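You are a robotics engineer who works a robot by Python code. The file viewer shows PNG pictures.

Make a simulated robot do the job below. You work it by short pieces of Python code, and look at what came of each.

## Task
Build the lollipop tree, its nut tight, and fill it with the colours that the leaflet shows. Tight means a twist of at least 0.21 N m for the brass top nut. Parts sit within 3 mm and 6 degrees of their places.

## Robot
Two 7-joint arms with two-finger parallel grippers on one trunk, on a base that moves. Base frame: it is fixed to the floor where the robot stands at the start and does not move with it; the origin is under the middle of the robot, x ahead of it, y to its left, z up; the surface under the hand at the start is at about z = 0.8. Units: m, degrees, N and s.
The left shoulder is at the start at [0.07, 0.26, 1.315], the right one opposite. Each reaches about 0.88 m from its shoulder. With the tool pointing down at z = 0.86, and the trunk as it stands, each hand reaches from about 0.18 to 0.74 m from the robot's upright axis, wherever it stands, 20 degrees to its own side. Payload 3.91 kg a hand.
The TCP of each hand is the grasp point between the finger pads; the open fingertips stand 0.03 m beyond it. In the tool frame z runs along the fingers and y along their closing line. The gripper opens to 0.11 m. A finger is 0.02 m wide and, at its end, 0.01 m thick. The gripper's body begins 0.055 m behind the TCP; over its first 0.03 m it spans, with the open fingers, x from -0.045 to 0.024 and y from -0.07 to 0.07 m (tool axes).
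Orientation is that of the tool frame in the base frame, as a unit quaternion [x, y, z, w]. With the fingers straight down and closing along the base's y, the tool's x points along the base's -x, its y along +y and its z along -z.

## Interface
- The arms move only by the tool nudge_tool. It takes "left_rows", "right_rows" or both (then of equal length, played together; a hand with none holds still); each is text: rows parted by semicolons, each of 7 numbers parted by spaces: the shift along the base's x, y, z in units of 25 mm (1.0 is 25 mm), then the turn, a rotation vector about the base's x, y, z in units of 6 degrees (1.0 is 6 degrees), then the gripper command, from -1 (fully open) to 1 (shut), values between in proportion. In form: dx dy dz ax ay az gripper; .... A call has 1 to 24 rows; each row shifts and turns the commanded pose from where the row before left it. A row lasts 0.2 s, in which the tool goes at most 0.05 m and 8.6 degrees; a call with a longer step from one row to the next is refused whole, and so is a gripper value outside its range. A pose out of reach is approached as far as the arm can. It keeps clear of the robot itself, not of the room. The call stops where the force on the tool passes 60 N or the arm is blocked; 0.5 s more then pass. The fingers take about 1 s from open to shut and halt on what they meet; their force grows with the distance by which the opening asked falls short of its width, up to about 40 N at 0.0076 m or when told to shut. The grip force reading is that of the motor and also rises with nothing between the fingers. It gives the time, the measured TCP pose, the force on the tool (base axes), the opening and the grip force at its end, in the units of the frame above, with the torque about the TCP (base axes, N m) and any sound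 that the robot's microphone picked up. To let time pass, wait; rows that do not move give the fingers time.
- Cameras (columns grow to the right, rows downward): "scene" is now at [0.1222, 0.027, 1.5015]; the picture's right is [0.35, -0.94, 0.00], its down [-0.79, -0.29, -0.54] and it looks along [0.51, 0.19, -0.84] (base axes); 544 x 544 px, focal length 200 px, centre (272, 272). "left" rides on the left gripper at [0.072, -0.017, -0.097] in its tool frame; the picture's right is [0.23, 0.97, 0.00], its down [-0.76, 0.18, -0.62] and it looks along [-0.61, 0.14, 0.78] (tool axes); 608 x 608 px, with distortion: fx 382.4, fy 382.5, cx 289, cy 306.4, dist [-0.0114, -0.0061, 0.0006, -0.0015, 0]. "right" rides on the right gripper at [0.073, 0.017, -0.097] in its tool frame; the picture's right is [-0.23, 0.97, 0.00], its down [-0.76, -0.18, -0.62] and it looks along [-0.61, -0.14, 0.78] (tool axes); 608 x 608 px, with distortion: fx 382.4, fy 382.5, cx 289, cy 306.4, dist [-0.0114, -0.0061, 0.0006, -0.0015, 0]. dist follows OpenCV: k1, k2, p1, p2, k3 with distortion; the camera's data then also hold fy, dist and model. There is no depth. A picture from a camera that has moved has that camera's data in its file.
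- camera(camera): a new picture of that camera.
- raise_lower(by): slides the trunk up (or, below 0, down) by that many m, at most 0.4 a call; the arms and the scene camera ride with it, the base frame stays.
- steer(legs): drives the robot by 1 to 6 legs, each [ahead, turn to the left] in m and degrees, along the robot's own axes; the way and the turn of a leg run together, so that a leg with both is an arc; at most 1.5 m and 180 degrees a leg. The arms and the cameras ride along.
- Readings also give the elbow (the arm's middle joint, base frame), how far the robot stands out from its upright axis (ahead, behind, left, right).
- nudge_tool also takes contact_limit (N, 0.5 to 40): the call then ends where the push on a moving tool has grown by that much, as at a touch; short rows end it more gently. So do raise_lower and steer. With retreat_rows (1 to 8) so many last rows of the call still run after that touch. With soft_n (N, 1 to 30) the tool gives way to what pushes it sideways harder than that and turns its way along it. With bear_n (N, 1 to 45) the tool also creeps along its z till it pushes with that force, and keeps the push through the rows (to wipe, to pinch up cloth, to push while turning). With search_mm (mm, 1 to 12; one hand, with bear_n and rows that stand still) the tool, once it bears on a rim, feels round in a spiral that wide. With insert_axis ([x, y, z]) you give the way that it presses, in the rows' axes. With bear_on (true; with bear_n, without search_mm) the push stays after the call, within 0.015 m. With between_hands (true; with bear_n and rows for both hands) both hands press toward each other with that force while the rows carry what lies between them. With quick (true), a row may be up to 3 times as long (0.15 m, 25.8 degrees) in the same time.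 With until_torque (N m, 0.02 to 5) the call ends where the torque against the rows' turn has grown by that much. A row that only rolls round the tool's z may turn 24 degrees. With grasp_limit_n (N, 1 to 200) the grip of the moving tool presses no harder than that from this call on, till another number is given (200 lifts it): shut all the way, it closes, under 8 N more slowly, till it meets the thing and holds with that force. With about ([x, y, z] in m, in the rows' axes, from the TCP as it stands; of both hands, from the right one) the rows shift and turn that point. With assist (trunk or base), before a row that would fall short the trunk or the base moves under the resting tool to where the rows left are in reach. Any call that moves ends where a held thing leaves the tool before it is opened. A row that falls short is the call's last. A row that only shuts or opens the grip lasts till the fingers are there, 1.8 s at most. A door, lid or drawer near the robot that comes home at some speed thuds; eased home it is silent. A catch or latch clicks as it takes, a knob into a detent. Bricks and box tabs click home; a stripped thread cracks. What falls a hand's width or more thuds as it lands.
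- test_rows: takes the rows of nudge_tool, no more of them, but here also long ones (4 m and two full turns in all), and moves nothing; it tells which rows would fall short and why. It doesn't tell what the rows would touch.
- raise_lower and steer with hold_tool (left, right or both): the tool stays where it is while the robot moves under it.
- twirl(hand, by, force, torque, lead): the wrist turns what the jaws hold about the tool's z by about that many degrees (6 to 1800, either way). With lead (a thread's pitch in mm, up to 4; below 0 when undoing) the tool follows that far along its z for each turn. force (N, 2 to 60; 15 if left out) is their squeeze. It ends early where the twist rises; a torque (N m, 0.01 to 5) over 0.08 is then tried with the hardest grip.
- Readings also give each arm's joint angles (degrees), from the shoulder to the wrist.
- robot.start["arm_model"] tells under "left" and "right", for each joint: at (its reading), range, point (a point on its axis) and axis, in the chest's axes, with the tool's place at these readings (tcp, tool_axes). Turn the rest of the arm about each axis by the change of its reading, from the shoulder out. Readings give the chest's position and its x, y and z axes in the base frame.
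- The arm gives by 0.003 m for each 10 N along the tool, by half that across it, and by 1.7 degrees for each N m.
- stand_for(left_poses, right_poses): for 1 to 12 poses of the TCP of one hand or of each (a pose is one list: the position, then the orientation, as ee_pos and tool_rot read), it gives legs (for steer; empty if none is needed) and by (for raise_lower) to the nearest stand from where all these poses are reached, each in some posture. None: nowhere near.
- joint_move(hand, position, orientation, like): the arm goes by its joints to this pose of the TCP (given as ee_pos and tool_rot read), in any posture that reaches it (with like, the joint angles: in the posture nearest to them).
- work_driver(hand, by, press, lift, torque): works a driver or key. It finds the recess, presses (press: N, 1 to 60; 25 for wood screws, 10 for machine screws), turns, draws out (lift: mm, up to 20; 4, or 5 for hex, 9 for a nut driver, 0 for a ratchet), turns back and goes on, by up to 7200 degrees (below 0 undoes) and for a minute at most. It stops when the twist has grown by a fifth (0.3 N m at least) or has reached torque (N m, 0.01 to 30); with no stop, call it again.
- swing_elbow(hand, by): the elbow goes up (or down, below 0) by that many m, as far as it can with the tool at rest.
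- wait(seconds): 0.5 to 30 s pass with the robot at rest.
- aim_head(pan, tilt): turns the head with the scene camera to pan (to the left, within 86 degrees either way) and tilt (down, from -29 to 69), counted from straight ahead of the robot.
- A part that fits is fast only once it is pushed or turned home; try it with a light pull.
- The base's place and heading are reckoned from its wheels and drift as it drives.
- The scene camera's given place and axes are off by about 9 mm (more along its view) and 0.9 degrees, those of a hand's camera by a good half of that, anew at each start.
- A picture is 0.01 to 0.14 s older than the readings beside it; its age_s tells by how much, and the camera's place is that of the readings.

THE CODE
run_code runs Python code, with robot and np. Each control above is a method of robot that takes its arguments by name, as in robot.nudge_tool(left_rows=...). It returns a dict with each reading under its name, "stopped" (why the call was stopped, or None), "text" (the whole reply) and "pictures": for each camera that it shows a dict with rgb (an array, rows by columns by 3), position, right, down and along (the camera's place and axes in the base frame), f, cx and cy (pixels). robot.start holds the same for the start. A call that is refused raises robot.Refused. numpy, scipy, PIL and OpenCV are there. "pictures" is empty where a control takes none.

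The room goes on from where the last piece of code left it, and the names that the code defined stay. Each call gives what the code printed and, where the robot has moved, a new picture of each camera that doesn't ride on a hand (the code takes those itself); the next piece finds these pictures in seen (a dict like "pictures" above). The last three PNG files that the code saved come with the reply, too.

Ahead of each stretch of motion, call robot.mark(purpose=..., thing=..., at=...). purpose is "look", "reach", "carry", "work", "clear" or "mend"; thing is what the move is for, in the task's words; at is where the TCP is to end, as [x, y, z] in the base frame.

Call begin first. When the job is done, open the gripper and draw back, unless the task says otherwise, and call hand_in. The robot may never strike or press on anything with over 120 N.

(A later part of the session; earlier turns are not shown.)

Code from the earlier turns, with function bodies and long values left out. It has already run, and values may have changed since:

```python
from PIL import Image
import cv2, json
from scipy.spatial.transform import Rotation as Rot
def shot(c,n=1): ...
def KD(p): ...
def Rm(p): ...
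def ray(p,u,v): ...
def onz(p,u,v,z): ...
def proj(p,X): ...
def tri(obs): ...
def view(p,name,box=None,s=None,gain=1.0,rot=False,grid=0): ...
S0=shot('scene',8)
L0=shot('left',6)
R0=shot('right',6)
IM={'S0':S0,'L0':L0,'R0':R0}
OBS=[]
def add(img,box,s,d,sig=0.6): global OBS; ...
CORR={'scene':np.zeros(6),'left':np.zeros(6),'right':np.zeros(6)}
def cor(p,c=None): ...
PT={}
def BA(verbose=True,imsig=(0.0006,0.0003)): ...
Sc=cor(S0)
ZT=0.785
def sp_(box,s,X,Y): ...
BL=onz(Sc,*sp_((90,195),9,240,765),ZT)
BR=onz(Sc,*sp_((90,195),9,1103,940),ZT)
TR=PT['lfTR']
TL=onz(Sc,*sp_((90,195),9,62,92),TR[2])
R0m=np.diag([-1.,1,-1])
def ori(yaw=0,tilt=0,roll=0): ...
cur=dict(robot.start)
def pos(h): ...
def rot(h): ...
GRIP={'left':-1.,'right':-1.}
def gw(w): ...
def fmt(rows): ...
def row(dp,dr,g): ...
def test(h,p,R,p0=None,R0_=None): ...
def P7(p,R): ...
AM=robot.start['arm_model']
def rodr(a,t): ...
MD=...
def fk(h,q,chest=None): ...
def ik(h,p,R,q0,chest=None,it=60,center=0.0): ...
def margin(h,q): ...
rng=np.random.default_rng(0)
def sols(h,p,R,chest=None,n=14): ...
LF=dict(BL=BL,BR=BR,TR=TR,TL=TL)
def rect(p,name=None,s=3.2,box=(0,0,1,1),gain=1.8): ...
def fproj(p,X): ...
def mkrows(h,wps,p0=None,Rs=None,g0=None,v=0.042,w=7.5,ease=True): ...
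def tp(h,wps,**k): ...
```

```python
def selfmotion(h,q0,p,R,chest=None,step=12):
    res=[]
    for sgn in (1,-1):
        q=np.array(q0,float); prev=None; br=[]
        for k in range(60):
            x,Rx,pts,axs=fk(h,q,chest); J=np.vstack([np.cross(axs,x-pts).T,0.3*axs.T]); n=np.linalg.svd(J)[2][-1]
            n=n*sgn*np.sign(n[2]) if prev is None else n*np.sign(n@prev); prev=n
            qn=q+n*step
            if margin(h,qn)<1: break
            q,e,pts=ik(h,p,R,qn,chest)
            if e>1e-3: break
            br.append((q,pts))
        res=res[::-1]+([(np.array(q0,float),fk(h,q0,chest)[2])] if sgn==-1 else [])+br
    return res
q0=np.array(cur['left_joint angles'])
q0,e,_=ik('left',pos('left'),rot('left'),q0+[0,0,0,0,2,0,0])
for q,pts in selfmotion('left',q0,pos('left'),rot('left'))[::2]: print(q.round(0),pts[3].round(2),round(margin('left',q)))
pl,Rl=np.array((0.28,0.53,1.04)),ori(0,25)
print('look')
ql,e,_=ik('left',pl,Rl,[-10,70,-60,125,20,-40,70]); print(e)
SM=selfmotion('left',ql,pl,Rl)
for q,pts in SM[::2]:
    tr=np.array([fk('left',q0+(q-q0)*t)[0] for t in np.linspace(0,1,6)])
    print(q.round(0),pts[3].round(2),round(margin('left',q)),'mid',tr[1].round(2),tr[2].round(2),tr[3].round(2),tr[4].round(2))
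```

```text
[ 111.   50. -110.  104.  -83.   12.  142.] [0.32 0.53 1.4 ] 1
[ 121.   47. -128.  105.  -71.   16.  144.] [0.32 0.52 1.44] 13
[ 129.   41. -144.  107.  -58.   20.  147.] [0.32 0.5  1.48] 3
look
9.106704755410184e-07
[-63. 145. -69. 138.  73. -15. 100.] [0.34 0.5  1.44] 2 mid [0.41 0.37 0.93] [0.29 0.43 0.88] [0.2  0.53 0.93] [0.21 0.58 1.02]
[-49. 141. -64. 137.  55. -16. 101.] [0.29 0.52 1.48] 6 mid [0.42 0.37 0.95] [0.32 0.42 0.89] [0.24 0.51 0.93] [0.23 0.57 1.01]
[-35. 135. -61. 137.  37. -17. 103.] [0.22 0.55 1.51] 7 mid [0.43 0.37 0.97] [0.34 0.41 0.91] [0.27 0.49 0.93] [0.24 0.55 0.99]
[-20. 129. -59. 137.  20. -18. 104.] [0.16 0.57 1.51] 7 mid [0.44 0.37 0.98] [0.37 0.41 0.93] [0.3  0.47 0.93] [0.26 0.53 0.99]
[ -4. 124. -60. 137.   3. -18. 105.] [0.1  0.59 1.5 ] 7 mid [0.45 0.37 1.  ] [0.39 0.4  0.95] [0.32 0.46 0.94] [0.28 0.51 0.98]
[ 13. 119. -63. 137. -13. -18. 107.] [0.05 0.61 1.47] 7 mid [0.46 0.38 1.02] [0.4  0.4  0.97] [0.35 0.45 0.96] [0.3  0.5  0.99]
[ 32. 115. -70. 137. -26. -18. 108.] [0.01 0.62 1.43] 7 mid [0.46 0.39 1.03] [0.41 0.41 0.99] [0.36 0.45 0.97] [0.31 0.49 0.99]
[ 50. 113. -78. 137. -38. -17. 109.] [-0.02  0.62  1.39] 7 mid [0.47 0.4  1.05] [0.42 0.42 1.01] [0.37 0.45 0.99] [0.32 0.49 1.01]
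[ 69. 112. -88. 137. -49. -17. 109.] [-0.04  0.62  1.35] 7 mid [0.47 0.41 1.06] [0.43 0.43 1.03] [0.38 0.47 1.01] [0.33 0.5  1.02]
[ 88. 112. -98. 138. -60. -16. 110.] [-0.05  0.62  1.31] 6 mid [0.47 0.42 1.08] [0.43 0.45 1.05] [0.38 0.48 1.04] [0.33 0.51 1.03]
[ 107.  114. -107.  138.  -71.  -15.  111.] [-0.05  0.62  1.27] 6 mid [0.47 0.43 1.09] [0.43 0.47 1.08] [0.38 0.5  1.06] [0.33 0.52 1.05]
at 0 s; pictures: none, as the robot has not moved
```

```python
def sim(h,rows,q0=None,p0=None,Rs=None,chest=None,center=0.0):
    q=np.array(cur[h+'_joint angles'] if q0 is None else q0,float); p=pos(h) if p0 is None else np.array(p0); R=rot(h) if Rs is None else Rs; out=[]
    for r in rows:
        for j in range(2):
            p=p+np.array(r[:3])*.025/2; R=Rot.from_rotvec(np.radians(np.array(r[3:6])*6/2))*R
            q,e,pts=ik(h,p,R,q,chest,center=center)
        out.append((q.copy(),e,pts,p.copy(),R))
    return out
def show(out,every=2):
    for i,(q,e,pts,p,R) in enumerate(out):
        if i%every==0 or i==len(out)-1: print(i+1,p.round(2),q.round(0),'elb',pts[3].round(2),'err %.3f'%e)
for look,pre in [(((0.28,0.53,1.04),ori(-10,25)),((0.255,0.465,0.86),ori(0,40))),(((0.29,0.50,1.02),ori(0,25)),((0.255,0.475,0.86),ori(-30,40))),(((0.31,0.47,1.0),ori(10,25)),((0.255,0.465,0.86),ori(0,40)))]:
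    w=[((0.41,0.41,1.11),ori(0,8)),look,pre]
    print(tp('left',w)); show(sim('left',mkrows('left',w)),3)
for nm,p,R,qs in [('spC0',(0.26,0.465,0.83),ori(0,40),[-10,79,-74,119,41,-30,63]),('spC-45',(0.26,0.47,0.83),ori(-45,40),[-10,79,-74,119,41,-30,63]),('tree-55',(0.555,0.115,1.06),ori(-55,40),[86,27,-96,117,-67,-44,151]),('treelow-55',(0.555,0.115,0.85),ori(-55,40),[60,27,-96,100,-30,-44,120]),('big',(0.705,0.40,0.83),ori(45,40),[40,26,-43,56,-14,-53,77])]:
    q,e,_=ik('left',np.array(p),R,qs); print(nm,e)
    for q,pts in selfmotion('left',q,np.array(p),R)[::3]: print('  ',q.round(0),pts[3].round(2),round(margin('left',q)))
```

```text
(13, 'left hand would fall short: row 12, 13 (row 12: joint 2, 3 at its end (1 is at the shoulder); short by 0.004 m and 0.0 degrees; another posture of the arm reaches the last pose; with assist the robot looks for a place from which the rows are in reach)')
1 [0.48 0.39 1.11] [ 112.   54. -110.  110.  -83.   10.  144.] elb [0.3  0.55 1.4 ] err 0.000
4 [0.38 0.44 1.09] [ 116.   77. -110.  135.  -82.   -2.  146.] elb [0.18 0.62 1.36] err 0.000
7 [0.3  0.51 1.05] [ 116.  109. -111.  137.  -78.  -10.  109.] elb [-0.01  0.63  1.26] err 0.000
10 [0.27 0.5  0.95] [ 124.  129. -134.  134.  -57.  -27.   82.] elb [-0.1   0.57  1.17] err 0.000
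13 [0.26 0.46 0.86] [ 130.  146. -146.  126.  -43.  -28.   57.] elb [-0.15  0.49  1.1 ] err 0.028
(12, 'every row is in reach')
1 [0.48 0.39 1.11] [ 112.   54. -110.  110.  -83.   10.  145.] elb [0.3  0.55 1.4 ] err 0.000
4 [0.38 0.44 1.08] [ 114.   77. -111.  137.  -82.   -5.  149.] elb [0.18 0.62 1.35] err 0.000
7 [0.29 0.5  1.02] [ 110.  109. -117.  141.  -68.  -22.  116.] elb [-0.02  0.63  1.27] err 0.000
10 [0.27 0.48 0.91] [ 120.  127. -144.  126.  -42.  -16.   60.] elb [-0.1   0.57  1.19] err 0.000
12 [0.25 0.48 0.86] [ 133.  140. -146.  114.  -53.   -8.   35.] elb [-0.12  0.52  1.11] err 0.000
(11, 'every row is in reach')
1 [0.48 0.39 1.11] [ 112.   54. -110.  110.  -83.   10.  145.] elb [0.3  0.55 1.4 ] err 0.000
4 [0.38 0.43 1.08] [ 113.   74. -111.  137.  -81.   -7.  155.] elb [0.19 0.62 1.35] err 0.000
7 [0.31 0.47 0.99] [  88.   96. -113.  143.  -55.  -39.  133.] elb [0.06 0.64 1.3 ] err 0.000
10 [0.26 0.47 0.88] [  56.   84. -146.  128.   49.  -35.   65.] elb [0.1  0.63 1.26] err 0.000
11 [0.26 0.46 0.86] [  49.   79. -146.  124.   59.  -32.   62.] elb [0.12 0.63 1.24] err 0.000
spC0 8.059416820778259e-05
   [-22.   1.  62. 117. -80. -37.  32.] [-0.06  0.3   0.96] 4
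   [-36.  12.  43. 119. -56. -32.  37.] [-0.13  0.36  1.01] 25
   [-46.  28.  26. 120. -32. -29.  43.] [-0.15  0.45  1.07] 20
   [-53.  46.   9. 120.  -7. -28.  49.] [-0.12  0.53  1.13] 13
   [-52.  63. -12. 120.  16. -28.  55.] [-0.05  0.59  1.18] 14
   [-39.  74. -38. 120.  31. -29.  59.] [0.01 0.62 1.2 ] 24
   [-18.  78. -65. 119.  40. -30.  61.] [0.05 0.62 1.21] 25
   [  4.  79. -93. 119.  46. -31.  63.] [0.08 0.63 1.21] 25
   [  27.   78. -120.  119.   52.  -32.   64.] [0.1  0.62 1.21] 25
spC-45 3.9878500418448184e-07
   [-32.  34.  39. 102. -78.  -8.  16.] [-0.07  0.49  1.04] 6
   [-43.  47.  24. 105. -53.   1.  23.] [-0.08  0.55  1.11] 23
   [-51.  63.   9. 106. -27.   6.  32.] [-0.04  0.6   1.19] 15
   [-51.  78. -10. 107.  -4.   8.  40.] [0.02 0.63 1.24] 15
   [-34.  84. -37. 107.   8.   8.  44.] [0.06 0.63 1.25] 32
   [-10.  86. -64. 107.  12.   7.  46.] [0.07 0.64 1.26] 37
   [ 14.  86. -90. 107.  15.   7.  47.] [0.08 0.64 1.26] 37
   [  38.   86. -116.  107.   18.    7.   48.] [0.09 0.64 1.26] 31
   [  61.   84. -143.  107.   22.    7.   49.] [0.11 0.63 1.26] 4
tree-55 0.00018880072985210766
   [ 58.  32. -49. 110. -78. -24.  92.] [0.36 0.44 1.16] 6
   [ 73.  38. -74. 111. -59. -19.  96.] [0.37 0.47 1.23] 25
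   [  89.   39. -100.  113.  -42.  -15.  101.] [0.38 0.47 1.3 ] 31
   [ 104.   34. -125.  113.  -23.  -13.  107.] [0.39 0.45 1.38] 22
treelow-55 1.5327574767702165e-06
   [ 23. -20.  39.  82. -78. -79. -10.] [0.23 0.15 0.99] 3
   [ 20.  -7.  17.  82. -79. -64.  10.] [0.23 0.22 0.97] 5
   [ 21.   7.  -6.  84. -71. -49.  26.] [0.23 0.31 0.97] 13
   [ 27.  20. -30.  86. -59. -36.  40.] [0.26 0.38 1.  ] 25
   [ 37.  30. -55.  89. -46. -26.  53.] [0.29 0.43 1.05] 38
   [ 51.  34. -81.  90. -32. -20.  65.] [0.33 0.45 1.11] 52
   [  66.   33. -108.   91.  -17.  -16.   77.] [0.37 0.44 1.17] 39
   [  79.   26. -133.   92.   -1.  -15.   90.] [0.41 0.41 1.23] 14
big 0.0001798768457231836
   [  76.  -10.  141.   51.   -2.    6. -110.] [0.43 0.21 1.2 ] 6
   [ 70. -15. 117.  51.  13.   5. -90.] [0.41 0.19 1.17] 8
   [ 62. -16.  92.  48.  26.  -0. -70.] [0.4  0.18 1.14] 7
   [ 55. -15.  67.  45.  36.  -9. -50.] [0.38 0.19 1.11] 8
   [ 48. -11.  42.  43.  42. -21. -30.] [0.36 0.21 1.08] 12
   [ 42.  -5.  17.  42.  43. -35. -10.] [0.35 0.23 1.06] 18
   [ 39.   2.  -5.  45.  37. -48.  13.] [0.33 0.27 1.04] 25
   [ 37.  11. -22.  49.  25. -58.  38.] [0.32 0.32 1.03] 34
   [ 39.  18. -35.  51.   6. -63.  64.] [0.32 0.36 1.05] 41
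   [ 45.  23. -48.  51. -13. -62.  91.] [0.33 0.39 1.07] 46
   [ 53.  25. -65.  47. -29. -56. 116.] [0.36 0.4  1.11] 45
   [ 61.  24. -86.  44. -39. -45. 138.] [0.38 0.39 1.15] 34
   [  69.   20. -111.   42.  -43.  -32.  159.] [0.41 0.36 1.17] 13
at 0 s; pictures: scene
```

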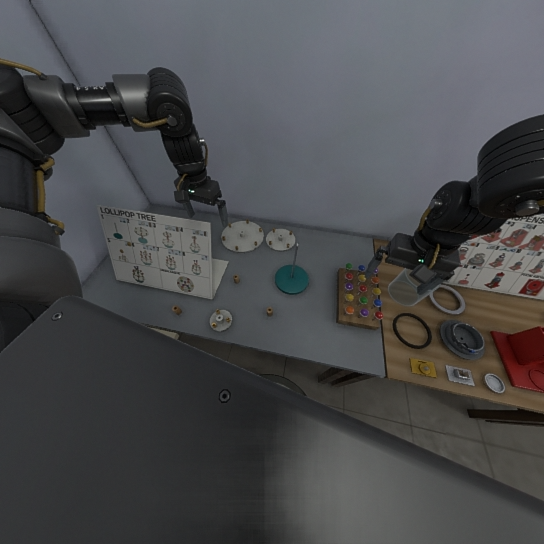

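```python
MOUNT={}
for h,p in (('left',L0),('right',R0)):
    MOUNT[h]=(rot(h).inv().apply(np.array(p['position'])-pos(h)), rot(h).as_matrix().T@Rm(p))
def vcam(h,p,R):
    q=dict(L0 if h=='left' else R0); q['position']=np.array(p)+R.apply(MOUNT[h][0]); M=R.as_matrix()@MOUNT[h][1]; q['right'],q['down'],q['along']=M.T; return cor(q)
lf=rect(S0,None,1.5,gain=1.3)
def preview(p,R):
    c=vcam('left',p,R); U=(LF['TR']-LF['TL']); V=LF['BR']-LF['TR']; O=LF['TL']
    dst=fproj(c,np.array([O,O+U,O+U+V,O+V])).astype(np.float32); h_,w_=lf.shape[:2]
    Hh=cv2.getPerspectiveTransform(np.float32([[0,0],[w_,0],[w_,h_],[0,h_]]),dst)
    im=cv2.warpPerspective(lf,Hh,(608,608))
    for poly in ([(0,360),(40,320),(145,203),(173,205),(173,250),(125,345),(470,402),(425,300),(447,264),(505,315),(608,440),(608,608),(0,608)],): cv2.fillPoly(im,[np.array(poly)],(40,40,90))
    for X in [(0.269,0.464,0.83),(0.298,0.30,0.817),PT['spA'],(0.5646,0.107,1.015)]:
        u=fproj(c,np.array(X))[0]
        if abs(u).max()<2000: cv2.circle(im,tuple(u.astype(int).tolist()),8,(255,150,0),-1)
    return im[::-1,::-1]
c=[((0.30,0.50,1.03),ori(5,22)),((0.30,0.50,1.03),ori(15,25)),((0.29,0.52,1.05),ori(5,25)),((0.29,0.52,1.0),ori(5,25))]
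Image.fromarray(np.vstack([np.hstack([preview(*c[0]),preview(*c[1])]),np.hstack([preview(*c[2]),preview(*c[3])])])).save('a.png')
for look in c:
    w=[((0.41,0.41,1.11),ori(0,8)),look]; o=sim('left',mkrows('left',w)); print(tp('left',w),o[-1][0].round(0),o[-1][1])
```

```text
(8, 'every row is in reach') [ 111.  104. -115.  141.  -74.  -21.  129.] 3.108385258801678e-06
(8, 'left hand would fall short: row 7 (row 7: joint 4 at its end (1 is at the shoulder); short by 0.022 m and 3.0 degrees; another posture of the arm reaches the last pose; with assist the robot looks for a place from which the rows are in reach)') [ 19. 106. -51. 143. -42. -33. 137.] 1.7620420723243933e-05
(8, 'every row is in reach') [ 117.  111. -111.  141.  -79.  -17.  124.] 2.5163450153232683e-06
(8, 'every row is in reach') [ 108.  110. -120.  136.  -62.  -26.  114.] 2.780703773279428e-06
at 0 s; pictures: scene, a.png
```

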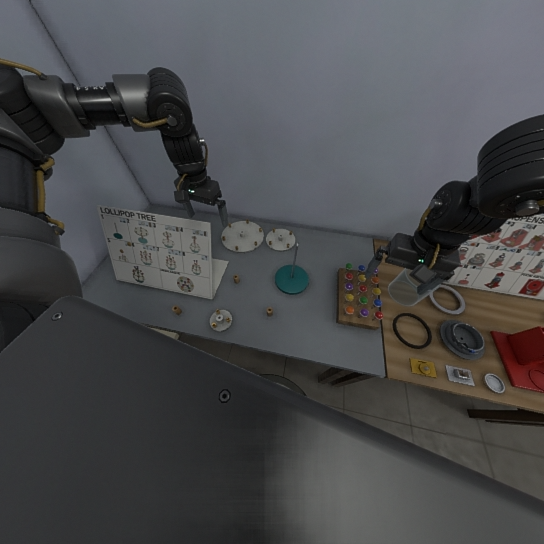

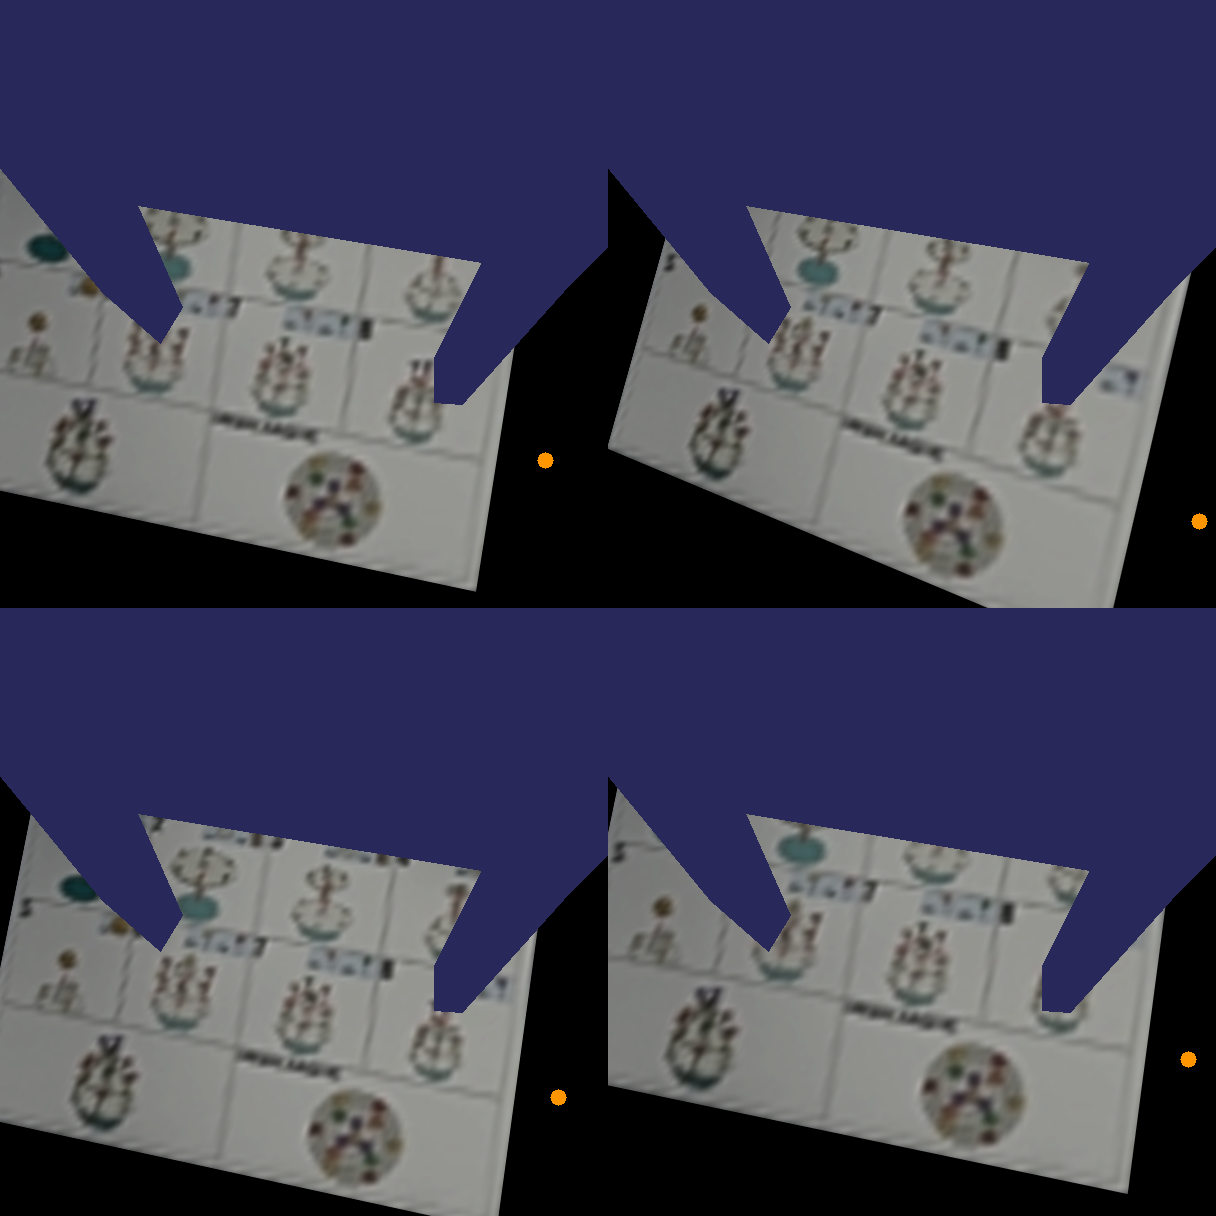

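```python
LOG=[]
def upd(r):
    for k,v in r.items():
        if k not in('pictures',): cur[k]=v
    LOG.append({k:v for k,v in r.items() if k!='pictures'}); return r
def st(h,r=None):
    r=cur if r is None else r
    R=rot(h).as_matrix(); 
    print(h,'t',r.get('clock'),'p',pos(h),'z',R[:,2].round(3),'y',R[:,1].round(3),'F',r.get(h+'_contact_force'),'T',r.get(h+'_ft_torque'),'w',r.get(h+'_grip_width'),'ff',r.get(h+'_finger_force'),'q',r.get(h+'_joint angles'),'elb',r.get(h+'_elbow'),'STOP:',r.get('stopped'))
def extra(r):
    keys=('clock','left_','right_','trunk travel','robot x','stands out','chest','head pan')
    t=[l for l in r['text'].split('\n') if not l.startswith(keys)]
    if t: print('  >>',' | '.join(t))
def play(h,rows,**kw):
    r=upd(robot.nudge_tool(**{h+'_rows':fmt(rows)},**kw)); GRIP[h]=rows[-1][6]; st(h); extra(r); return r
def go(h,wps,v=0.042,w=7.5,ease=True,**kw):
    rows=mkrows(h,wps,v=v,w=w,ease=ease)
    assert len(rows)<=24,len(rows)
    return play(h,rows,**kw)
def mark(pu,th,at): robot.mark(purpose=pu,thing=th,at=[round(float(x),4) for x in at])
def snap(c,name,n=4):
    p=shot(c,n); IM[name]=p
    if c!='scene': p['tcp']=pos(c); p['R']=rot(c)
    return p
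mark('look','leaflet',(0.29,0.52,1.05))
r=go('left',[((0.41,0.41,1.11),ori(0,8)),((0.29,0.52,1.05),ori(5,25))])
print(r['pictures'].keys())
L1=snap('left','L1',6); view(L1,'a.png',(0,0,608,420),2,1.6,rot=True); rect(L1,'b.png',3.4,gain=1.6)
```

```text
left t 2.1 p [0.2906 0.5212 1.0489] z [ 0.421  0.04  -0.906] y [-0.091  0.996  0.002] F [0.4, -0.1, 0.4] T [0.03, 0.05, 0.01] w 0.1103 ff 0.1 q [103.9, 109.7, -104.1, 140.8, -72.2, -18.3, 123.0] elb [-0.0245, 0.6262, 1.2874] STOP: None
  >> left joints allow a turn about the tool's z of: [290.0, -50.0]
dict_keys([])
at 2 s; pictures: scene, a.png, b.png
```

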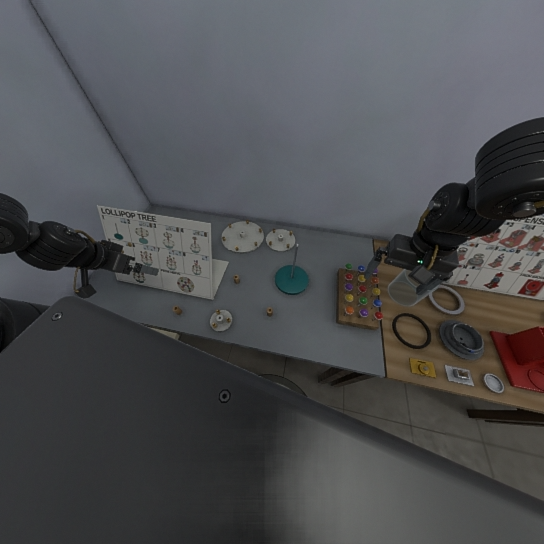

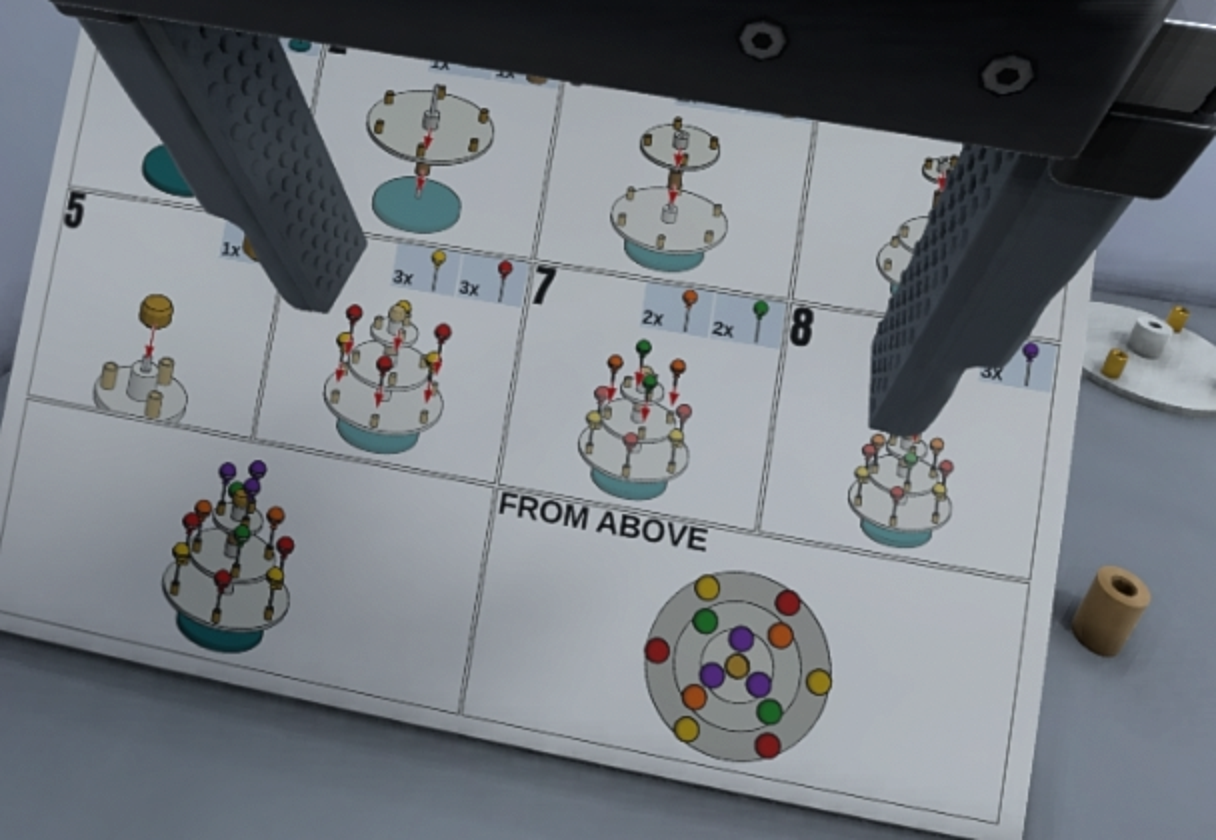

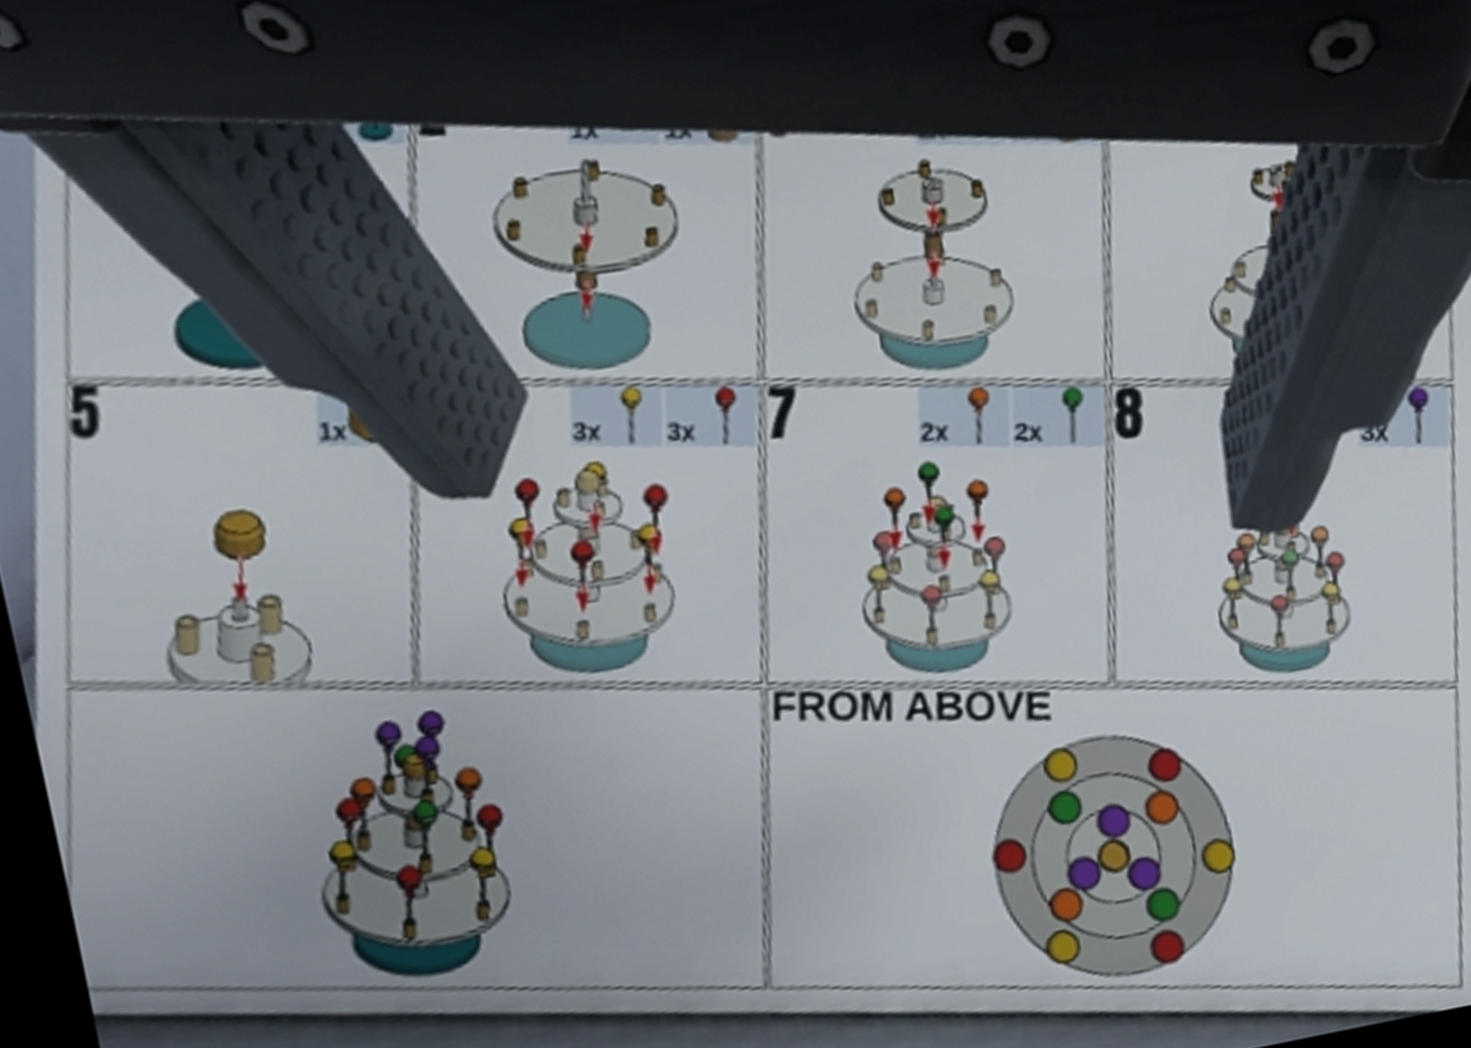

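```python
def leafpt(a,b):
    U=(LF['TR']-LF['TL']+LF['BR']-LF['BL'])/2; V=(LF['BR']-LF['TR']+LF['BL']-LF['TL'])/2; return LF['TR']-U+a*U+b*V
def addraw(img,k,u,v,sig=0.5):
    global OBS
    OBS=[o for o in OBS if not(o[0]==img and o[1]==k)]; OBS.append((img,k,float(u),float(v),sig))
def leafmatch(ref,other,pts,half=30,thr=0.85,sig=0.4,blur=0):
    A=cv2.cvtColor(rect(IM[ref],s=3,gain=1),cv2.COLOR_RGB2GRAY).astype(np.float32); B=cv2.cvtColor(rect(IM[other],s=3,gain=1),cv2.COLOR_RGB2GRAY).astype(np.float32)
    if blur: A=cv2.GaussianBlur(A,(0,0),blur)
    H,W=A.shape
    for k,(a,b) in pts.items():
        x,y=int(round(a*(W-1))),int(round(b*(H-1))); m=25
        if x-half-m<0 or y-half-m<0 or x+half+m>=W or y+half+m>=H: continue
        s=cv2.matchTemplate(B[y-half-m:y+half+m+1,x-half-m:x+half+m+1],A[y-half:y+half+1,x-half:x+half+1],cv2.TM_CCOEFF_NORMED)
        j,i=np.unravel_index(s.argmax(),s.shape)
        if s.max()<thr or not(0<i<2*m and 0<j<2*m): continue
        dx=i-m+(s[j,i-1]-s[j,i+1])/(2*(s[j,i-1]-2*s[j,i]+s[j,i+1])); dy=j-m+(s[j-1,i]-s[j+1,i])/(2*(s[j-1,i]-2*s[j,i]+s[j+1,i]))
        addraw(ref,k,*fproj(cor(IM[ref]),leafpt(x/(W-1),y/(H-1)))[0],0.4); addraw(other,k,*fproj(cor(IM[other]),leafpt((x+dx)/(W-1),(y+dy)/(H-1)))[0],sig)
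        print(other,k,round(float(s.max()),2),round(float(dx),1),round(float(dy),1),end='; ')
LP={k:(X/1471,Y/1048) for k,(X,Y) in dict(f1=(1072,402),f2=(980,402),f3=(1128,412),f4=(975,495),f5=(988,578),f6=(930,598),f7=(1330,565),f8=(1280,600),f9=(990,280),f10=(935,335),f11=(975,190),f12=(1113,853),f13=(415,870),f14=(240,540),f15=(585,345),f16=(720,405),f17=(590,560),f18=(935,640),f19=(1160,770),f20=(1070,935)).items()}
leafmatch('L1','L0',LP); leafmatch('L1','S0',LP,half=45,thr=0.85,sig=0.4,blur=4)
view(L1,'a.png',(0,60,120,280),5,1.6,grid=10)
q1=np.array(cur['left_joint angles'])
for yaw in (-20,-35,-50):
    R=ori(yaw,40); G=np.array([0.2694,0.4639,0.81]); p=G-R.apply([0,0,0.018+0.06])+[0,0,0.02]
    for seed in ([38,86,-116,107,18,7,48],[0,86,-75,107,18,7,48]):
        q,e,pts=ik('left',p,R,seed); print('\n',yaw,q.round(0),e<1e-3,pts[3].round(2),[fk('left',q1+(q-q1)*t)[0].round(3) for t in np.linspace(0,1,6)],end='')
```

```text
-20 [  31.   94. -121.  123.   37.  -10.   55.] True [0.06 0.64 1.31] [array([0.29 , 0.521, 1.049]), array([0.3  , 0.48 , 1.012]), array([0.3  , 0.455, 0.976]), array([0.289, 0.448, 0.942]), array([0.263, 0.457, 0.911]), array([0.222, 0.481, 0.89 ])]
 -20 [-11.  93. -82. 123.  41. -10.  55.] True [0.07 0.64 1.31] [array([0.29 , 0.521, 1.049]), array([0.299, 0.489, 1.019]), array([0.303, 0.466, 0.984]), array([0.294, 0.455, 0.947]), array([0.268, 0.459, 0.913]), array([0.222, 0.481, 0.89 ])]
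 -35 [  36.   97. -117.  117.   22.    4.   50.] True [0.05 0.64 1.32] [array([0.29 , 0.521, 1.049]), array([0.295, 0.488, 1.013]), array([0.294, 0.469, 0.978]), array([0.284, 0.466, 0.944]), array([0.263, 0.475, 0.913]), array([0.228, 0.493, 0.89 ])]
 -35 [ -7.  96. -80. 117.  30.   3.  52.] True [0.08 0.64 1.32] [array([0.29 , 0.521, 1.049]), array([0.294, 0.496, 1.018]), array([0.295, 0.481, 0.985]), array([0.288, 0.475, 0.949]), array([0.267, 0.479, 0.915]), array([0.228, 0.493, 0.89 ])]
 -50 [  42.   97. -113.  111.    7.   16.   42.] True [0.05 0.64 1.32] [array([0.29 , 0.521, 1.049]), array([0.292, 0.495, 1.014]), array([0.291, 0.481, 0.981]), array([0.283, 0.479, 0.947]), array([0.266, 0.488, 0.916]), array([0.237, 0.502, 0.89 ])]
 -50 [ -2.  97. -77. 111.  16.  16.  45.] True [0.08 0.64 1.33] [array([0.29 , 0.521, 1.049]), array([0.291, 0.503, 1.02 ]), array([0.292, 0.492, 0.988]), array([0.288, 0.489, 0.953]), array([0.271, 0.493, 0.919]), array([0.237, 0.502, 0.89 ])]
at 2 s; pictures: a.png
```

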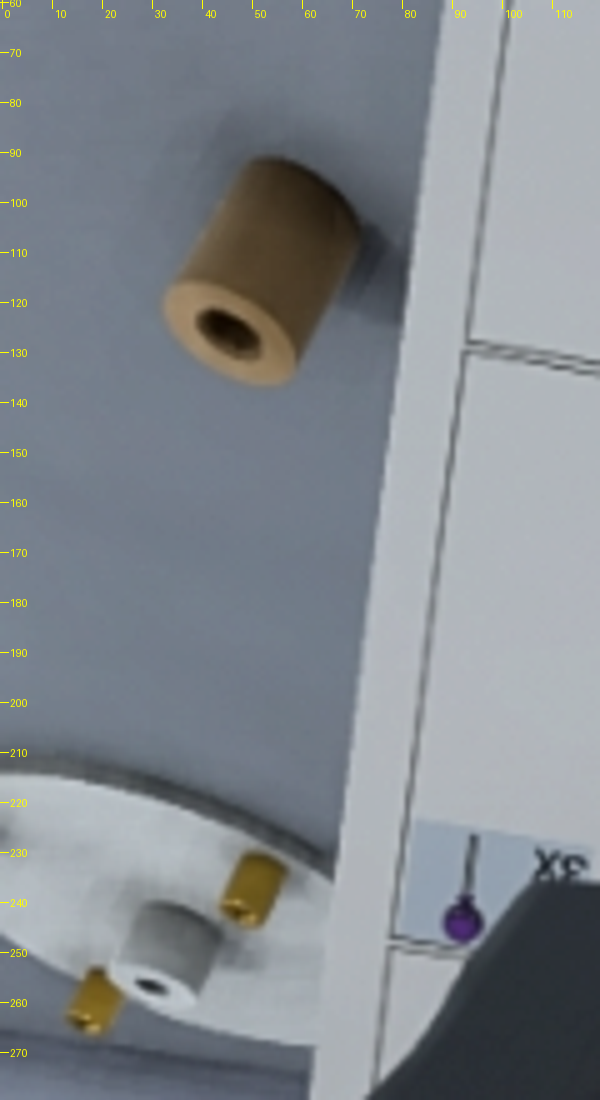

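```python
A=rect(IM['L1'],s=3,gain=1.5); B=rect(IM['L0'],s=3,gain=1.8); C=rect(IM['S0'],s=3,gain=1.4)
Image.fromarray((A*.5+B*.5).astype(np.uint8)).save('a.png'); Image.fromarray((A*.5+C*.5).astype(np.uint8)).save('b.png')
print({k:v for k,v in L1.items() if k!='rgb'}); print(vcam('left',pos('left'),rot('left'))['position'],cor(L1)['position'],vcam('left',pos('left'),rot('left'))['along'],cor(L1)['along'])
```

```text
{'position': array([0.186, 0.494, 1.107]), 'right': array([-0.2958,  0.9506, -0.0944]), 'down': array([0.4092, 0.2154, 0.8867]), 'along': array([ 0.8632,  0.2236, -0.4527]), 'f': 382.4, 'cx': 289.0, 'cy': 306.4, 'fy': 382.5, 'dist': array([-0.0114, -0.0061,  0.0006, -0.0015,  0.    ]), 'model': 'radial', 'age_s': 0.108, 'name': 'left', 'tcp': array([0.2906, 0.5212, 1.0489]), 'R': Rotation.from_matrix(array([[-0.9028, -0.0906,  0.4205],
                            [-0.0811,  0.9959,  0.0405],
                            [-0.4224,  0.0024, -0.9064]]))}
[0.1835 0.4931 1.1087] [0.1855 0.4929 1.1083] [ 0.8643  0.2211 -0.4517] [ 0.8644  0.2209 -0.4518]
at 2 s; pictures: a.png, b.png
```

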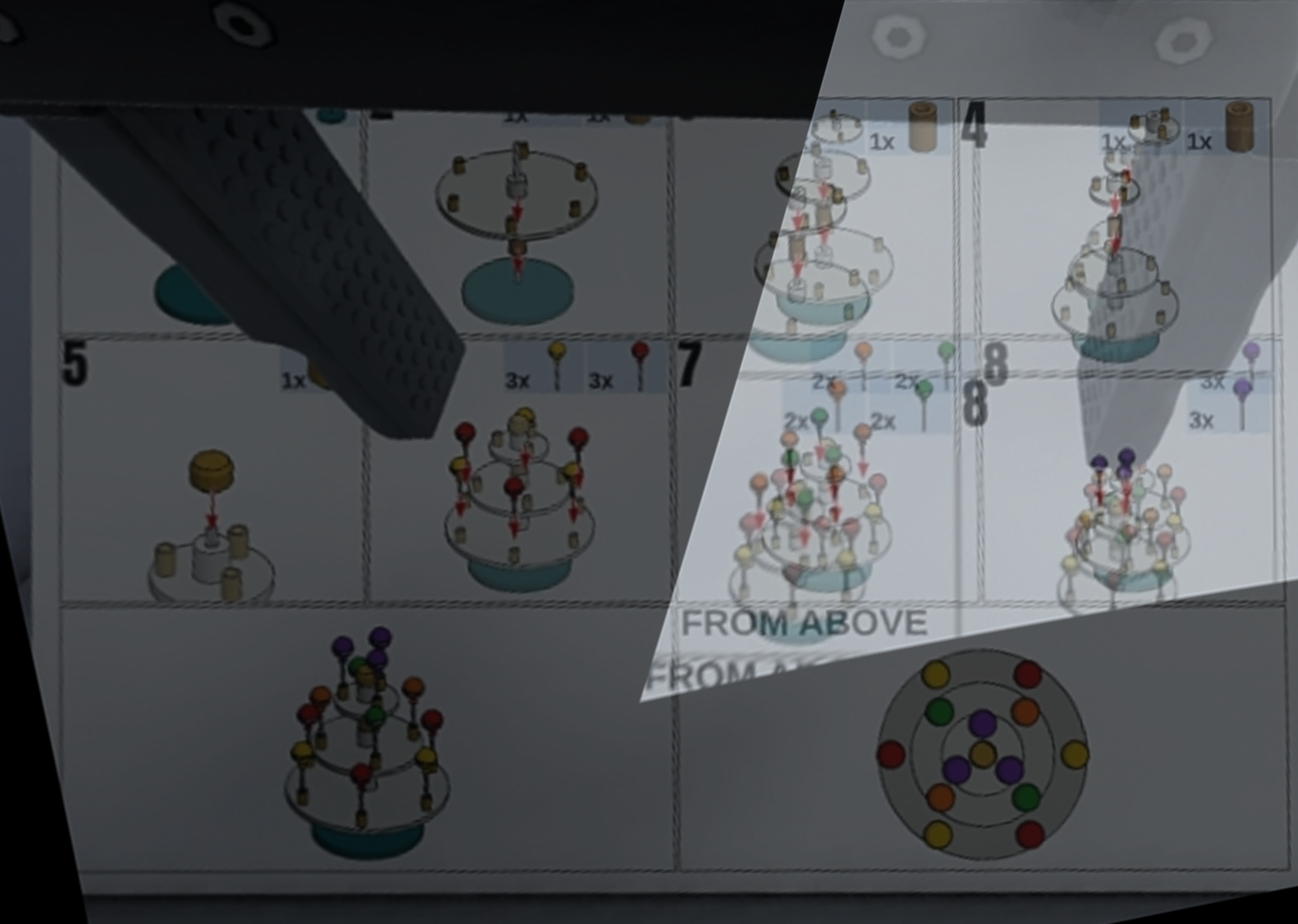

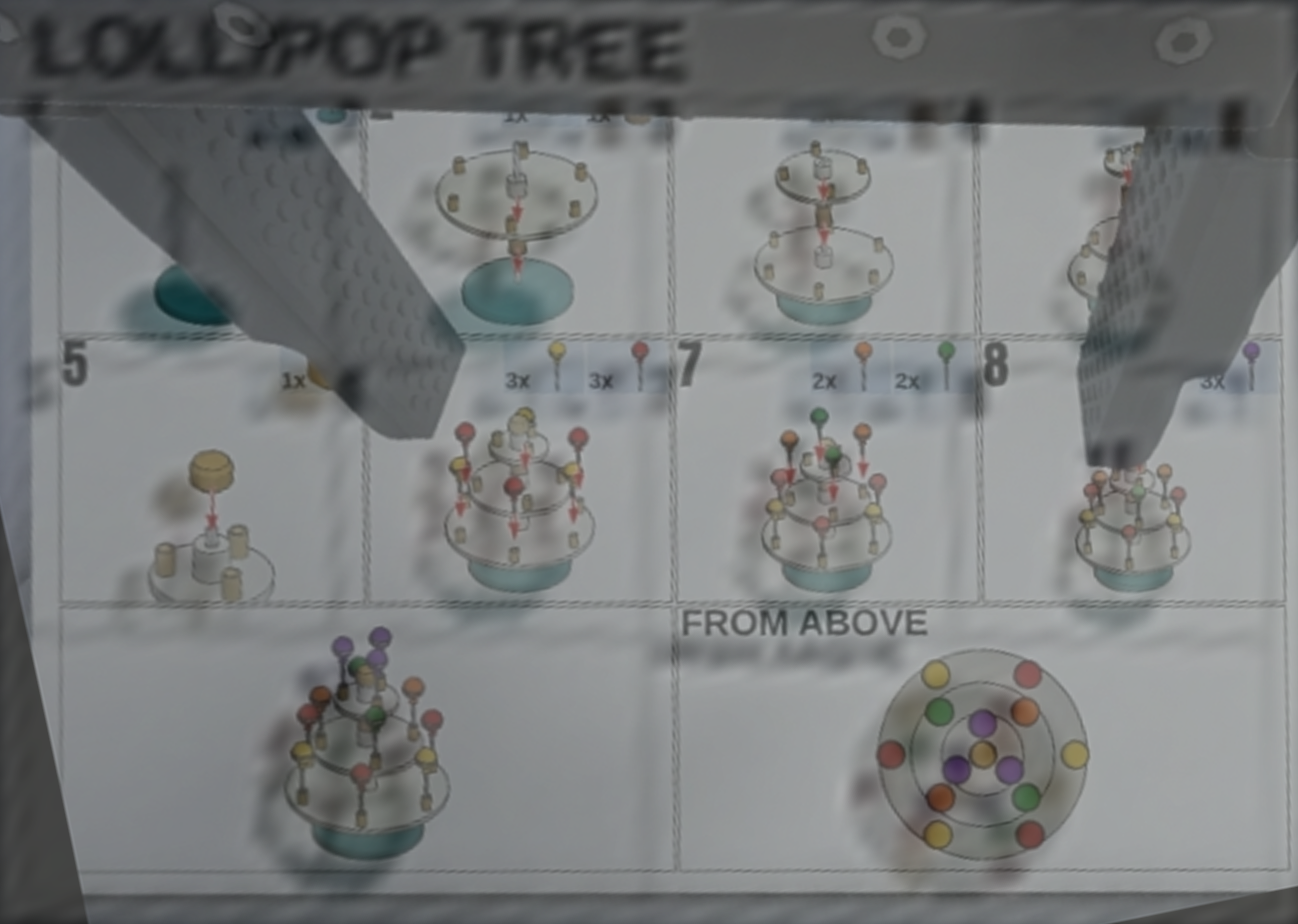

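```python
add('L1',(0,60),5,{'spA':(229,334),'bigH':(151,986),'b0':(243,912),'b3':(87,1022)})
def rectobs(img,k,X,Y,W=1298,H=924,sig=0.6): addraw(img,k,*fproj(cor(IM[img]),leafpt(X/(W-1),Y/(H-1)))[0],sig)
rectobs('L1','f1',946,351);rectobs('L0','f1',924,389);rectobs('L1','f2',863,351);rectobs('L0','f2',838,389);rectobs('L1','fp',1251,351);rectobs('L0','fp',1243,387)
BA(['spA','bigH','f1','f2','fp','lfTR','foot'],imsig=(0.001,0.0006))
Sc=cor(S0); ZT=PT['foot'][2]-0.002
BL=onz(Sc,*sp_((90,195),9,240,765),ZT);BR=onz(Sc,*sp_((90,195),9,1103,940),ZT);TR=PT['lfTR'];TL=onz(Sc,*sp_((90,195),9,62,92),TR[2]); LF=dict(BL=BL,BR=BR,TR=TR,TL=TL)
OBS=[o for o in OBS if o[1] not in('f1','f2','fp')]
LP={k:((X-30)/1471,(Y+22)/1048) for k,(X,Y) in dict(f1=(1072,402),f2=(980,402),f3=(1128,412),f4=(975,495),f5=(988,578),f6=(930,598),f7=(1330,565),f8=(1280,600),f9=(990,280),f10=(935,335),f11=(975,190),f12=(1113,853),f13=(415,870),f14=(240,540),f15=(585,345),f16=(720,405),f17=(590,560),f18=(935,640),f19=(1160,770),f20=(1070,935)).items()}
leafmatch('L1','L0',LP); leafmatch('L1','S0',LP,half=45,thr=0.85,sig=0.4,blur=4)
A=rect(IM['L1'],s=3,gain=1.5); B=rect(IM['L0'],s=3,gain=1.8); Image.fromarray((A*.5+B*.5).astype(np.uint8)).save('a.png')
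```

```text
scene [ 1.6  -0.37  0.17] [ 0.5 -4.4 -2.2] sd [0.36 0.31 0.29] [4.2 4.2 5.7]
left [-1.17 -0.1   2.19] [-10.1   1.3   0.1] sd [0.46 0.3  0.44] [5.4 2.7 3.7]
right [0.11 0.4  0.18] [10.7 -0.2 -5. ] sd [0.31 0.35 0.29] [5.3 2.6 3.9]
rms 15.874031921190355 [('L0', 'spA', array([2.9, 0.7])), ('L0', 'bigH', array([-1.6, -1. ])), ('L0', 'b0', array([-2.1, -0.3])), ('L0', 'b3', array([-1.4, -0.9])), ('L1', 'spA', array([-1.9, -0.2])), ('L1', 'bigH', array([107.4,  20.8])), ('L1', 'b0', array([75.9, -0.6])), ('L1', 'b3', array([131.1,  36.4])), ('S0', 'blkNL', array([-0.1, -2.5]))]
spA [0.4841 0.3237 0.8279] [3.4 5.5 3.1]
bigH [0.7048 0.3966 0.8505] [6.2 6.1 7.3]
f1 [0.4465 0.5015 0.9554] [3.6 5.6 2.6]
f2 [0.4432 0.5288 0.9559] [3.7 5.6 2.6]
fp [0.4592 0.4017 0.9527] [3.2 5.3 2.7]
lfTR [0.5143 0.3854 1.072 ] [3.9 5.6 5.7]
foot [0.5607 0.3983 0.8096] [4.2 5.8 6.3]
S0 f1 0.97 -0.7 -10.8; S0 f2 0.96 -3.2 -9.0; S0 f3 0.98 0.7 -11.1; S0 f4 0.94 -2.4 -5.8; S0 f5 0.96 -1.2 -4.5; S0 f6 0.9 -2.9 -3.0; S0 f9 0.97 -3.1 -12.6; S0 f10 0.96 -4.3 -9.1; S0 f12 0.96 1.9 -2.8; S0 f13 0.94 -5.4 8.8; S0 f14 0.97 -10.3 8.4; S0 f15 0.94 -11.4 -1.4; S0 f16 0.95 -7.8 -3.3; S0 f17 0.93 -7.0 3.3; S0 f18 0.93 -3.0 -3.1; S0 f19 0.98 2.6 -4.2; S0 f20 0.96 1.2 -1.7;
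at 2 s; pictures: a.png
```

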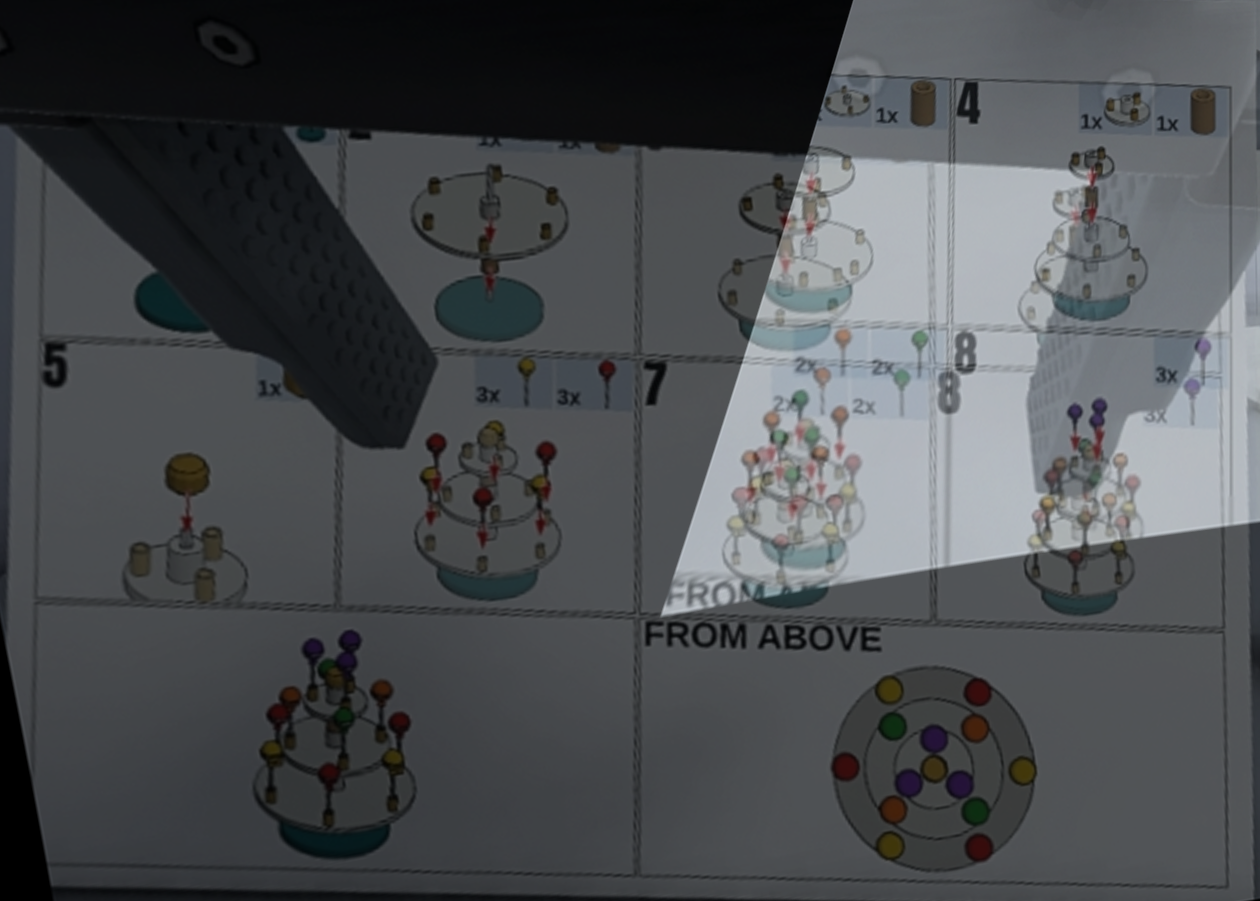

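```python
OBS=[o for o in OBS if not(o[0]=='L1' and o[1] in('bigH','b0','b3')) and not(o[1]=='blkNL')]
add('L1',(0,60),5,{'midH':(151,986),'m3':(243,912),'m1':(87,1022)})
for c_ in CORR: CORR[c_]=np.zeros(6)
for k in list(PT):
    if k.startswith('f') and k!='foot': del PT[k]
BA(['spA','bigH','midH','f1','f2','lfTR','foot','rodB'],imsig=(0.001,0.0006))
def setleaf():
    global LF
    X=np.array([PT[k] for k in PT if k[0]=='f' and k!='foot']); c0=X.mean(0); n=np.linalg.svd(X-c0)[2][-1]; Sc=cor(S0)
    def hit(X_,Y_):
        d=ray(Sc,*sp_((90,195),9,X_,Y_)); o=Sc['position']; return o+d*((c0-o)@n)/(d@n)
    LF=dict(BL=hit(240,765),BR=hit(1103,940),TR=hit(1087,247),TL=hit(62,92)); print(LF,((X-c0)@n).std())
setleaf()
LQ={k+'x':v for k,v in LP.items()}
leafmatch('L1','L0',LQ)
BA(['spA','bigH','midH','lfTR','foot','rodB'],imsig=(0.001,0.0006))
```

```text
scene [ 1.03  0.03 -0.16] [ -3.9  -3.1 -11.3] sd [0.27 0.25 0.23] [3.8 3.6 4.3]
left [-0.13 -0.42  0.32] [-3.6  1.5 -9.8] sd [0.27 0.3  0.24] [3.  2.4 3.4]
right [ 0.19  0.04 -0.15] [ 2.6 -1.1  1.6] sd [0.31 0.28 0.26] [2.9 2.6 3.5]
rms 0.10803389435846676 []
spA [0.4734 0.3183 0.8334] [3.1 3.4 2.5]
bigH [0.7147 0.4058 0.825 ] [3.7 4.2 4. ]
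midH [0.7573 0.2251 0.8249] [4.6 3.7 4. ]
f1 [0.4335 0.5036 0.9627] [3.5 3.4 2.6]
f2 [0.4289 0.5302 0.9621] [3.7 3.5 2.6]
lfTR [0.5155 0.3935 1.0587] [3.  3.3 4.2]
foot [0.5523 0.3983 0.8001] [3.4 4.  5.6]
rodB [0.5627 0.1073 0.8178] [3.8 3.6 5.8]
{'BL': array([0.3003, 0.7844, 0.8052]), 'BR': array([0.3613, 0.368 , 0.8061]), 'TR': array([0.5102, 0.3876, 1.0657]), 'TL': array([0.4486, 0.8029, 1.0634])} 0.0003115427930792769
L0 f1x 0.94 -1.7 -3.5; L0 f2x 0.95 -2.9 -2.7; L0 f3x 0.97 -1.2 -3.6; L0 f4x 0.98 -3.5 -0.7; L0 f5x 0.96 -3.7 0.3; L0 f6x 0.96 -4.6 1.2; L0 f7x 0.94 0.3 -2.3; L0 f8x 0.96 -0.2 -1.5; L0 f9x 0.95 -2.3 -4.7; L0 f10x 0.97 -2.9 -3.4; L0 f11x 0.97 -1.8 -5.9; L0 f18x 0.97 -4.9 2.1; scene [ 1.12  0.12 -0.15] [-4.  -4.4 -9.3] sd [0.27 0.24 0.21] [3.9 3.6 4. ]
left [-0.3  -0.55  0.23] [-4.4  2.  -7.2] sd [0.26 0.25 0.2 ] [3.2 2.4 2.8]
right [ 0.08  0.06 -0.1 ] [3.6 0.1 2. ] sd [0.29 0.28 0.25] [3.1 2.5 3.4]
rms 0.10074532894129763 []
spA [0.4767 0.3175 0.8345] [2.2 3.4 2.4]
bigH [0.7156 0.404  0.8278] [3.5 3.9 3.5]
midH [0.7589 0.2247 0.8278] [4.4 3.8 3.4]
lfTR [0.5164 0.3919 1.0606] [2.9 3.3 4.1]
foot [0.5547 0.3967 0.8027] [2.9 3.7 5.2]
rodB [0.5645 0.1071 0.8203] [3.7 3.7 5.5]
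at 2 s; pictures: none, as the robot has not moved
```

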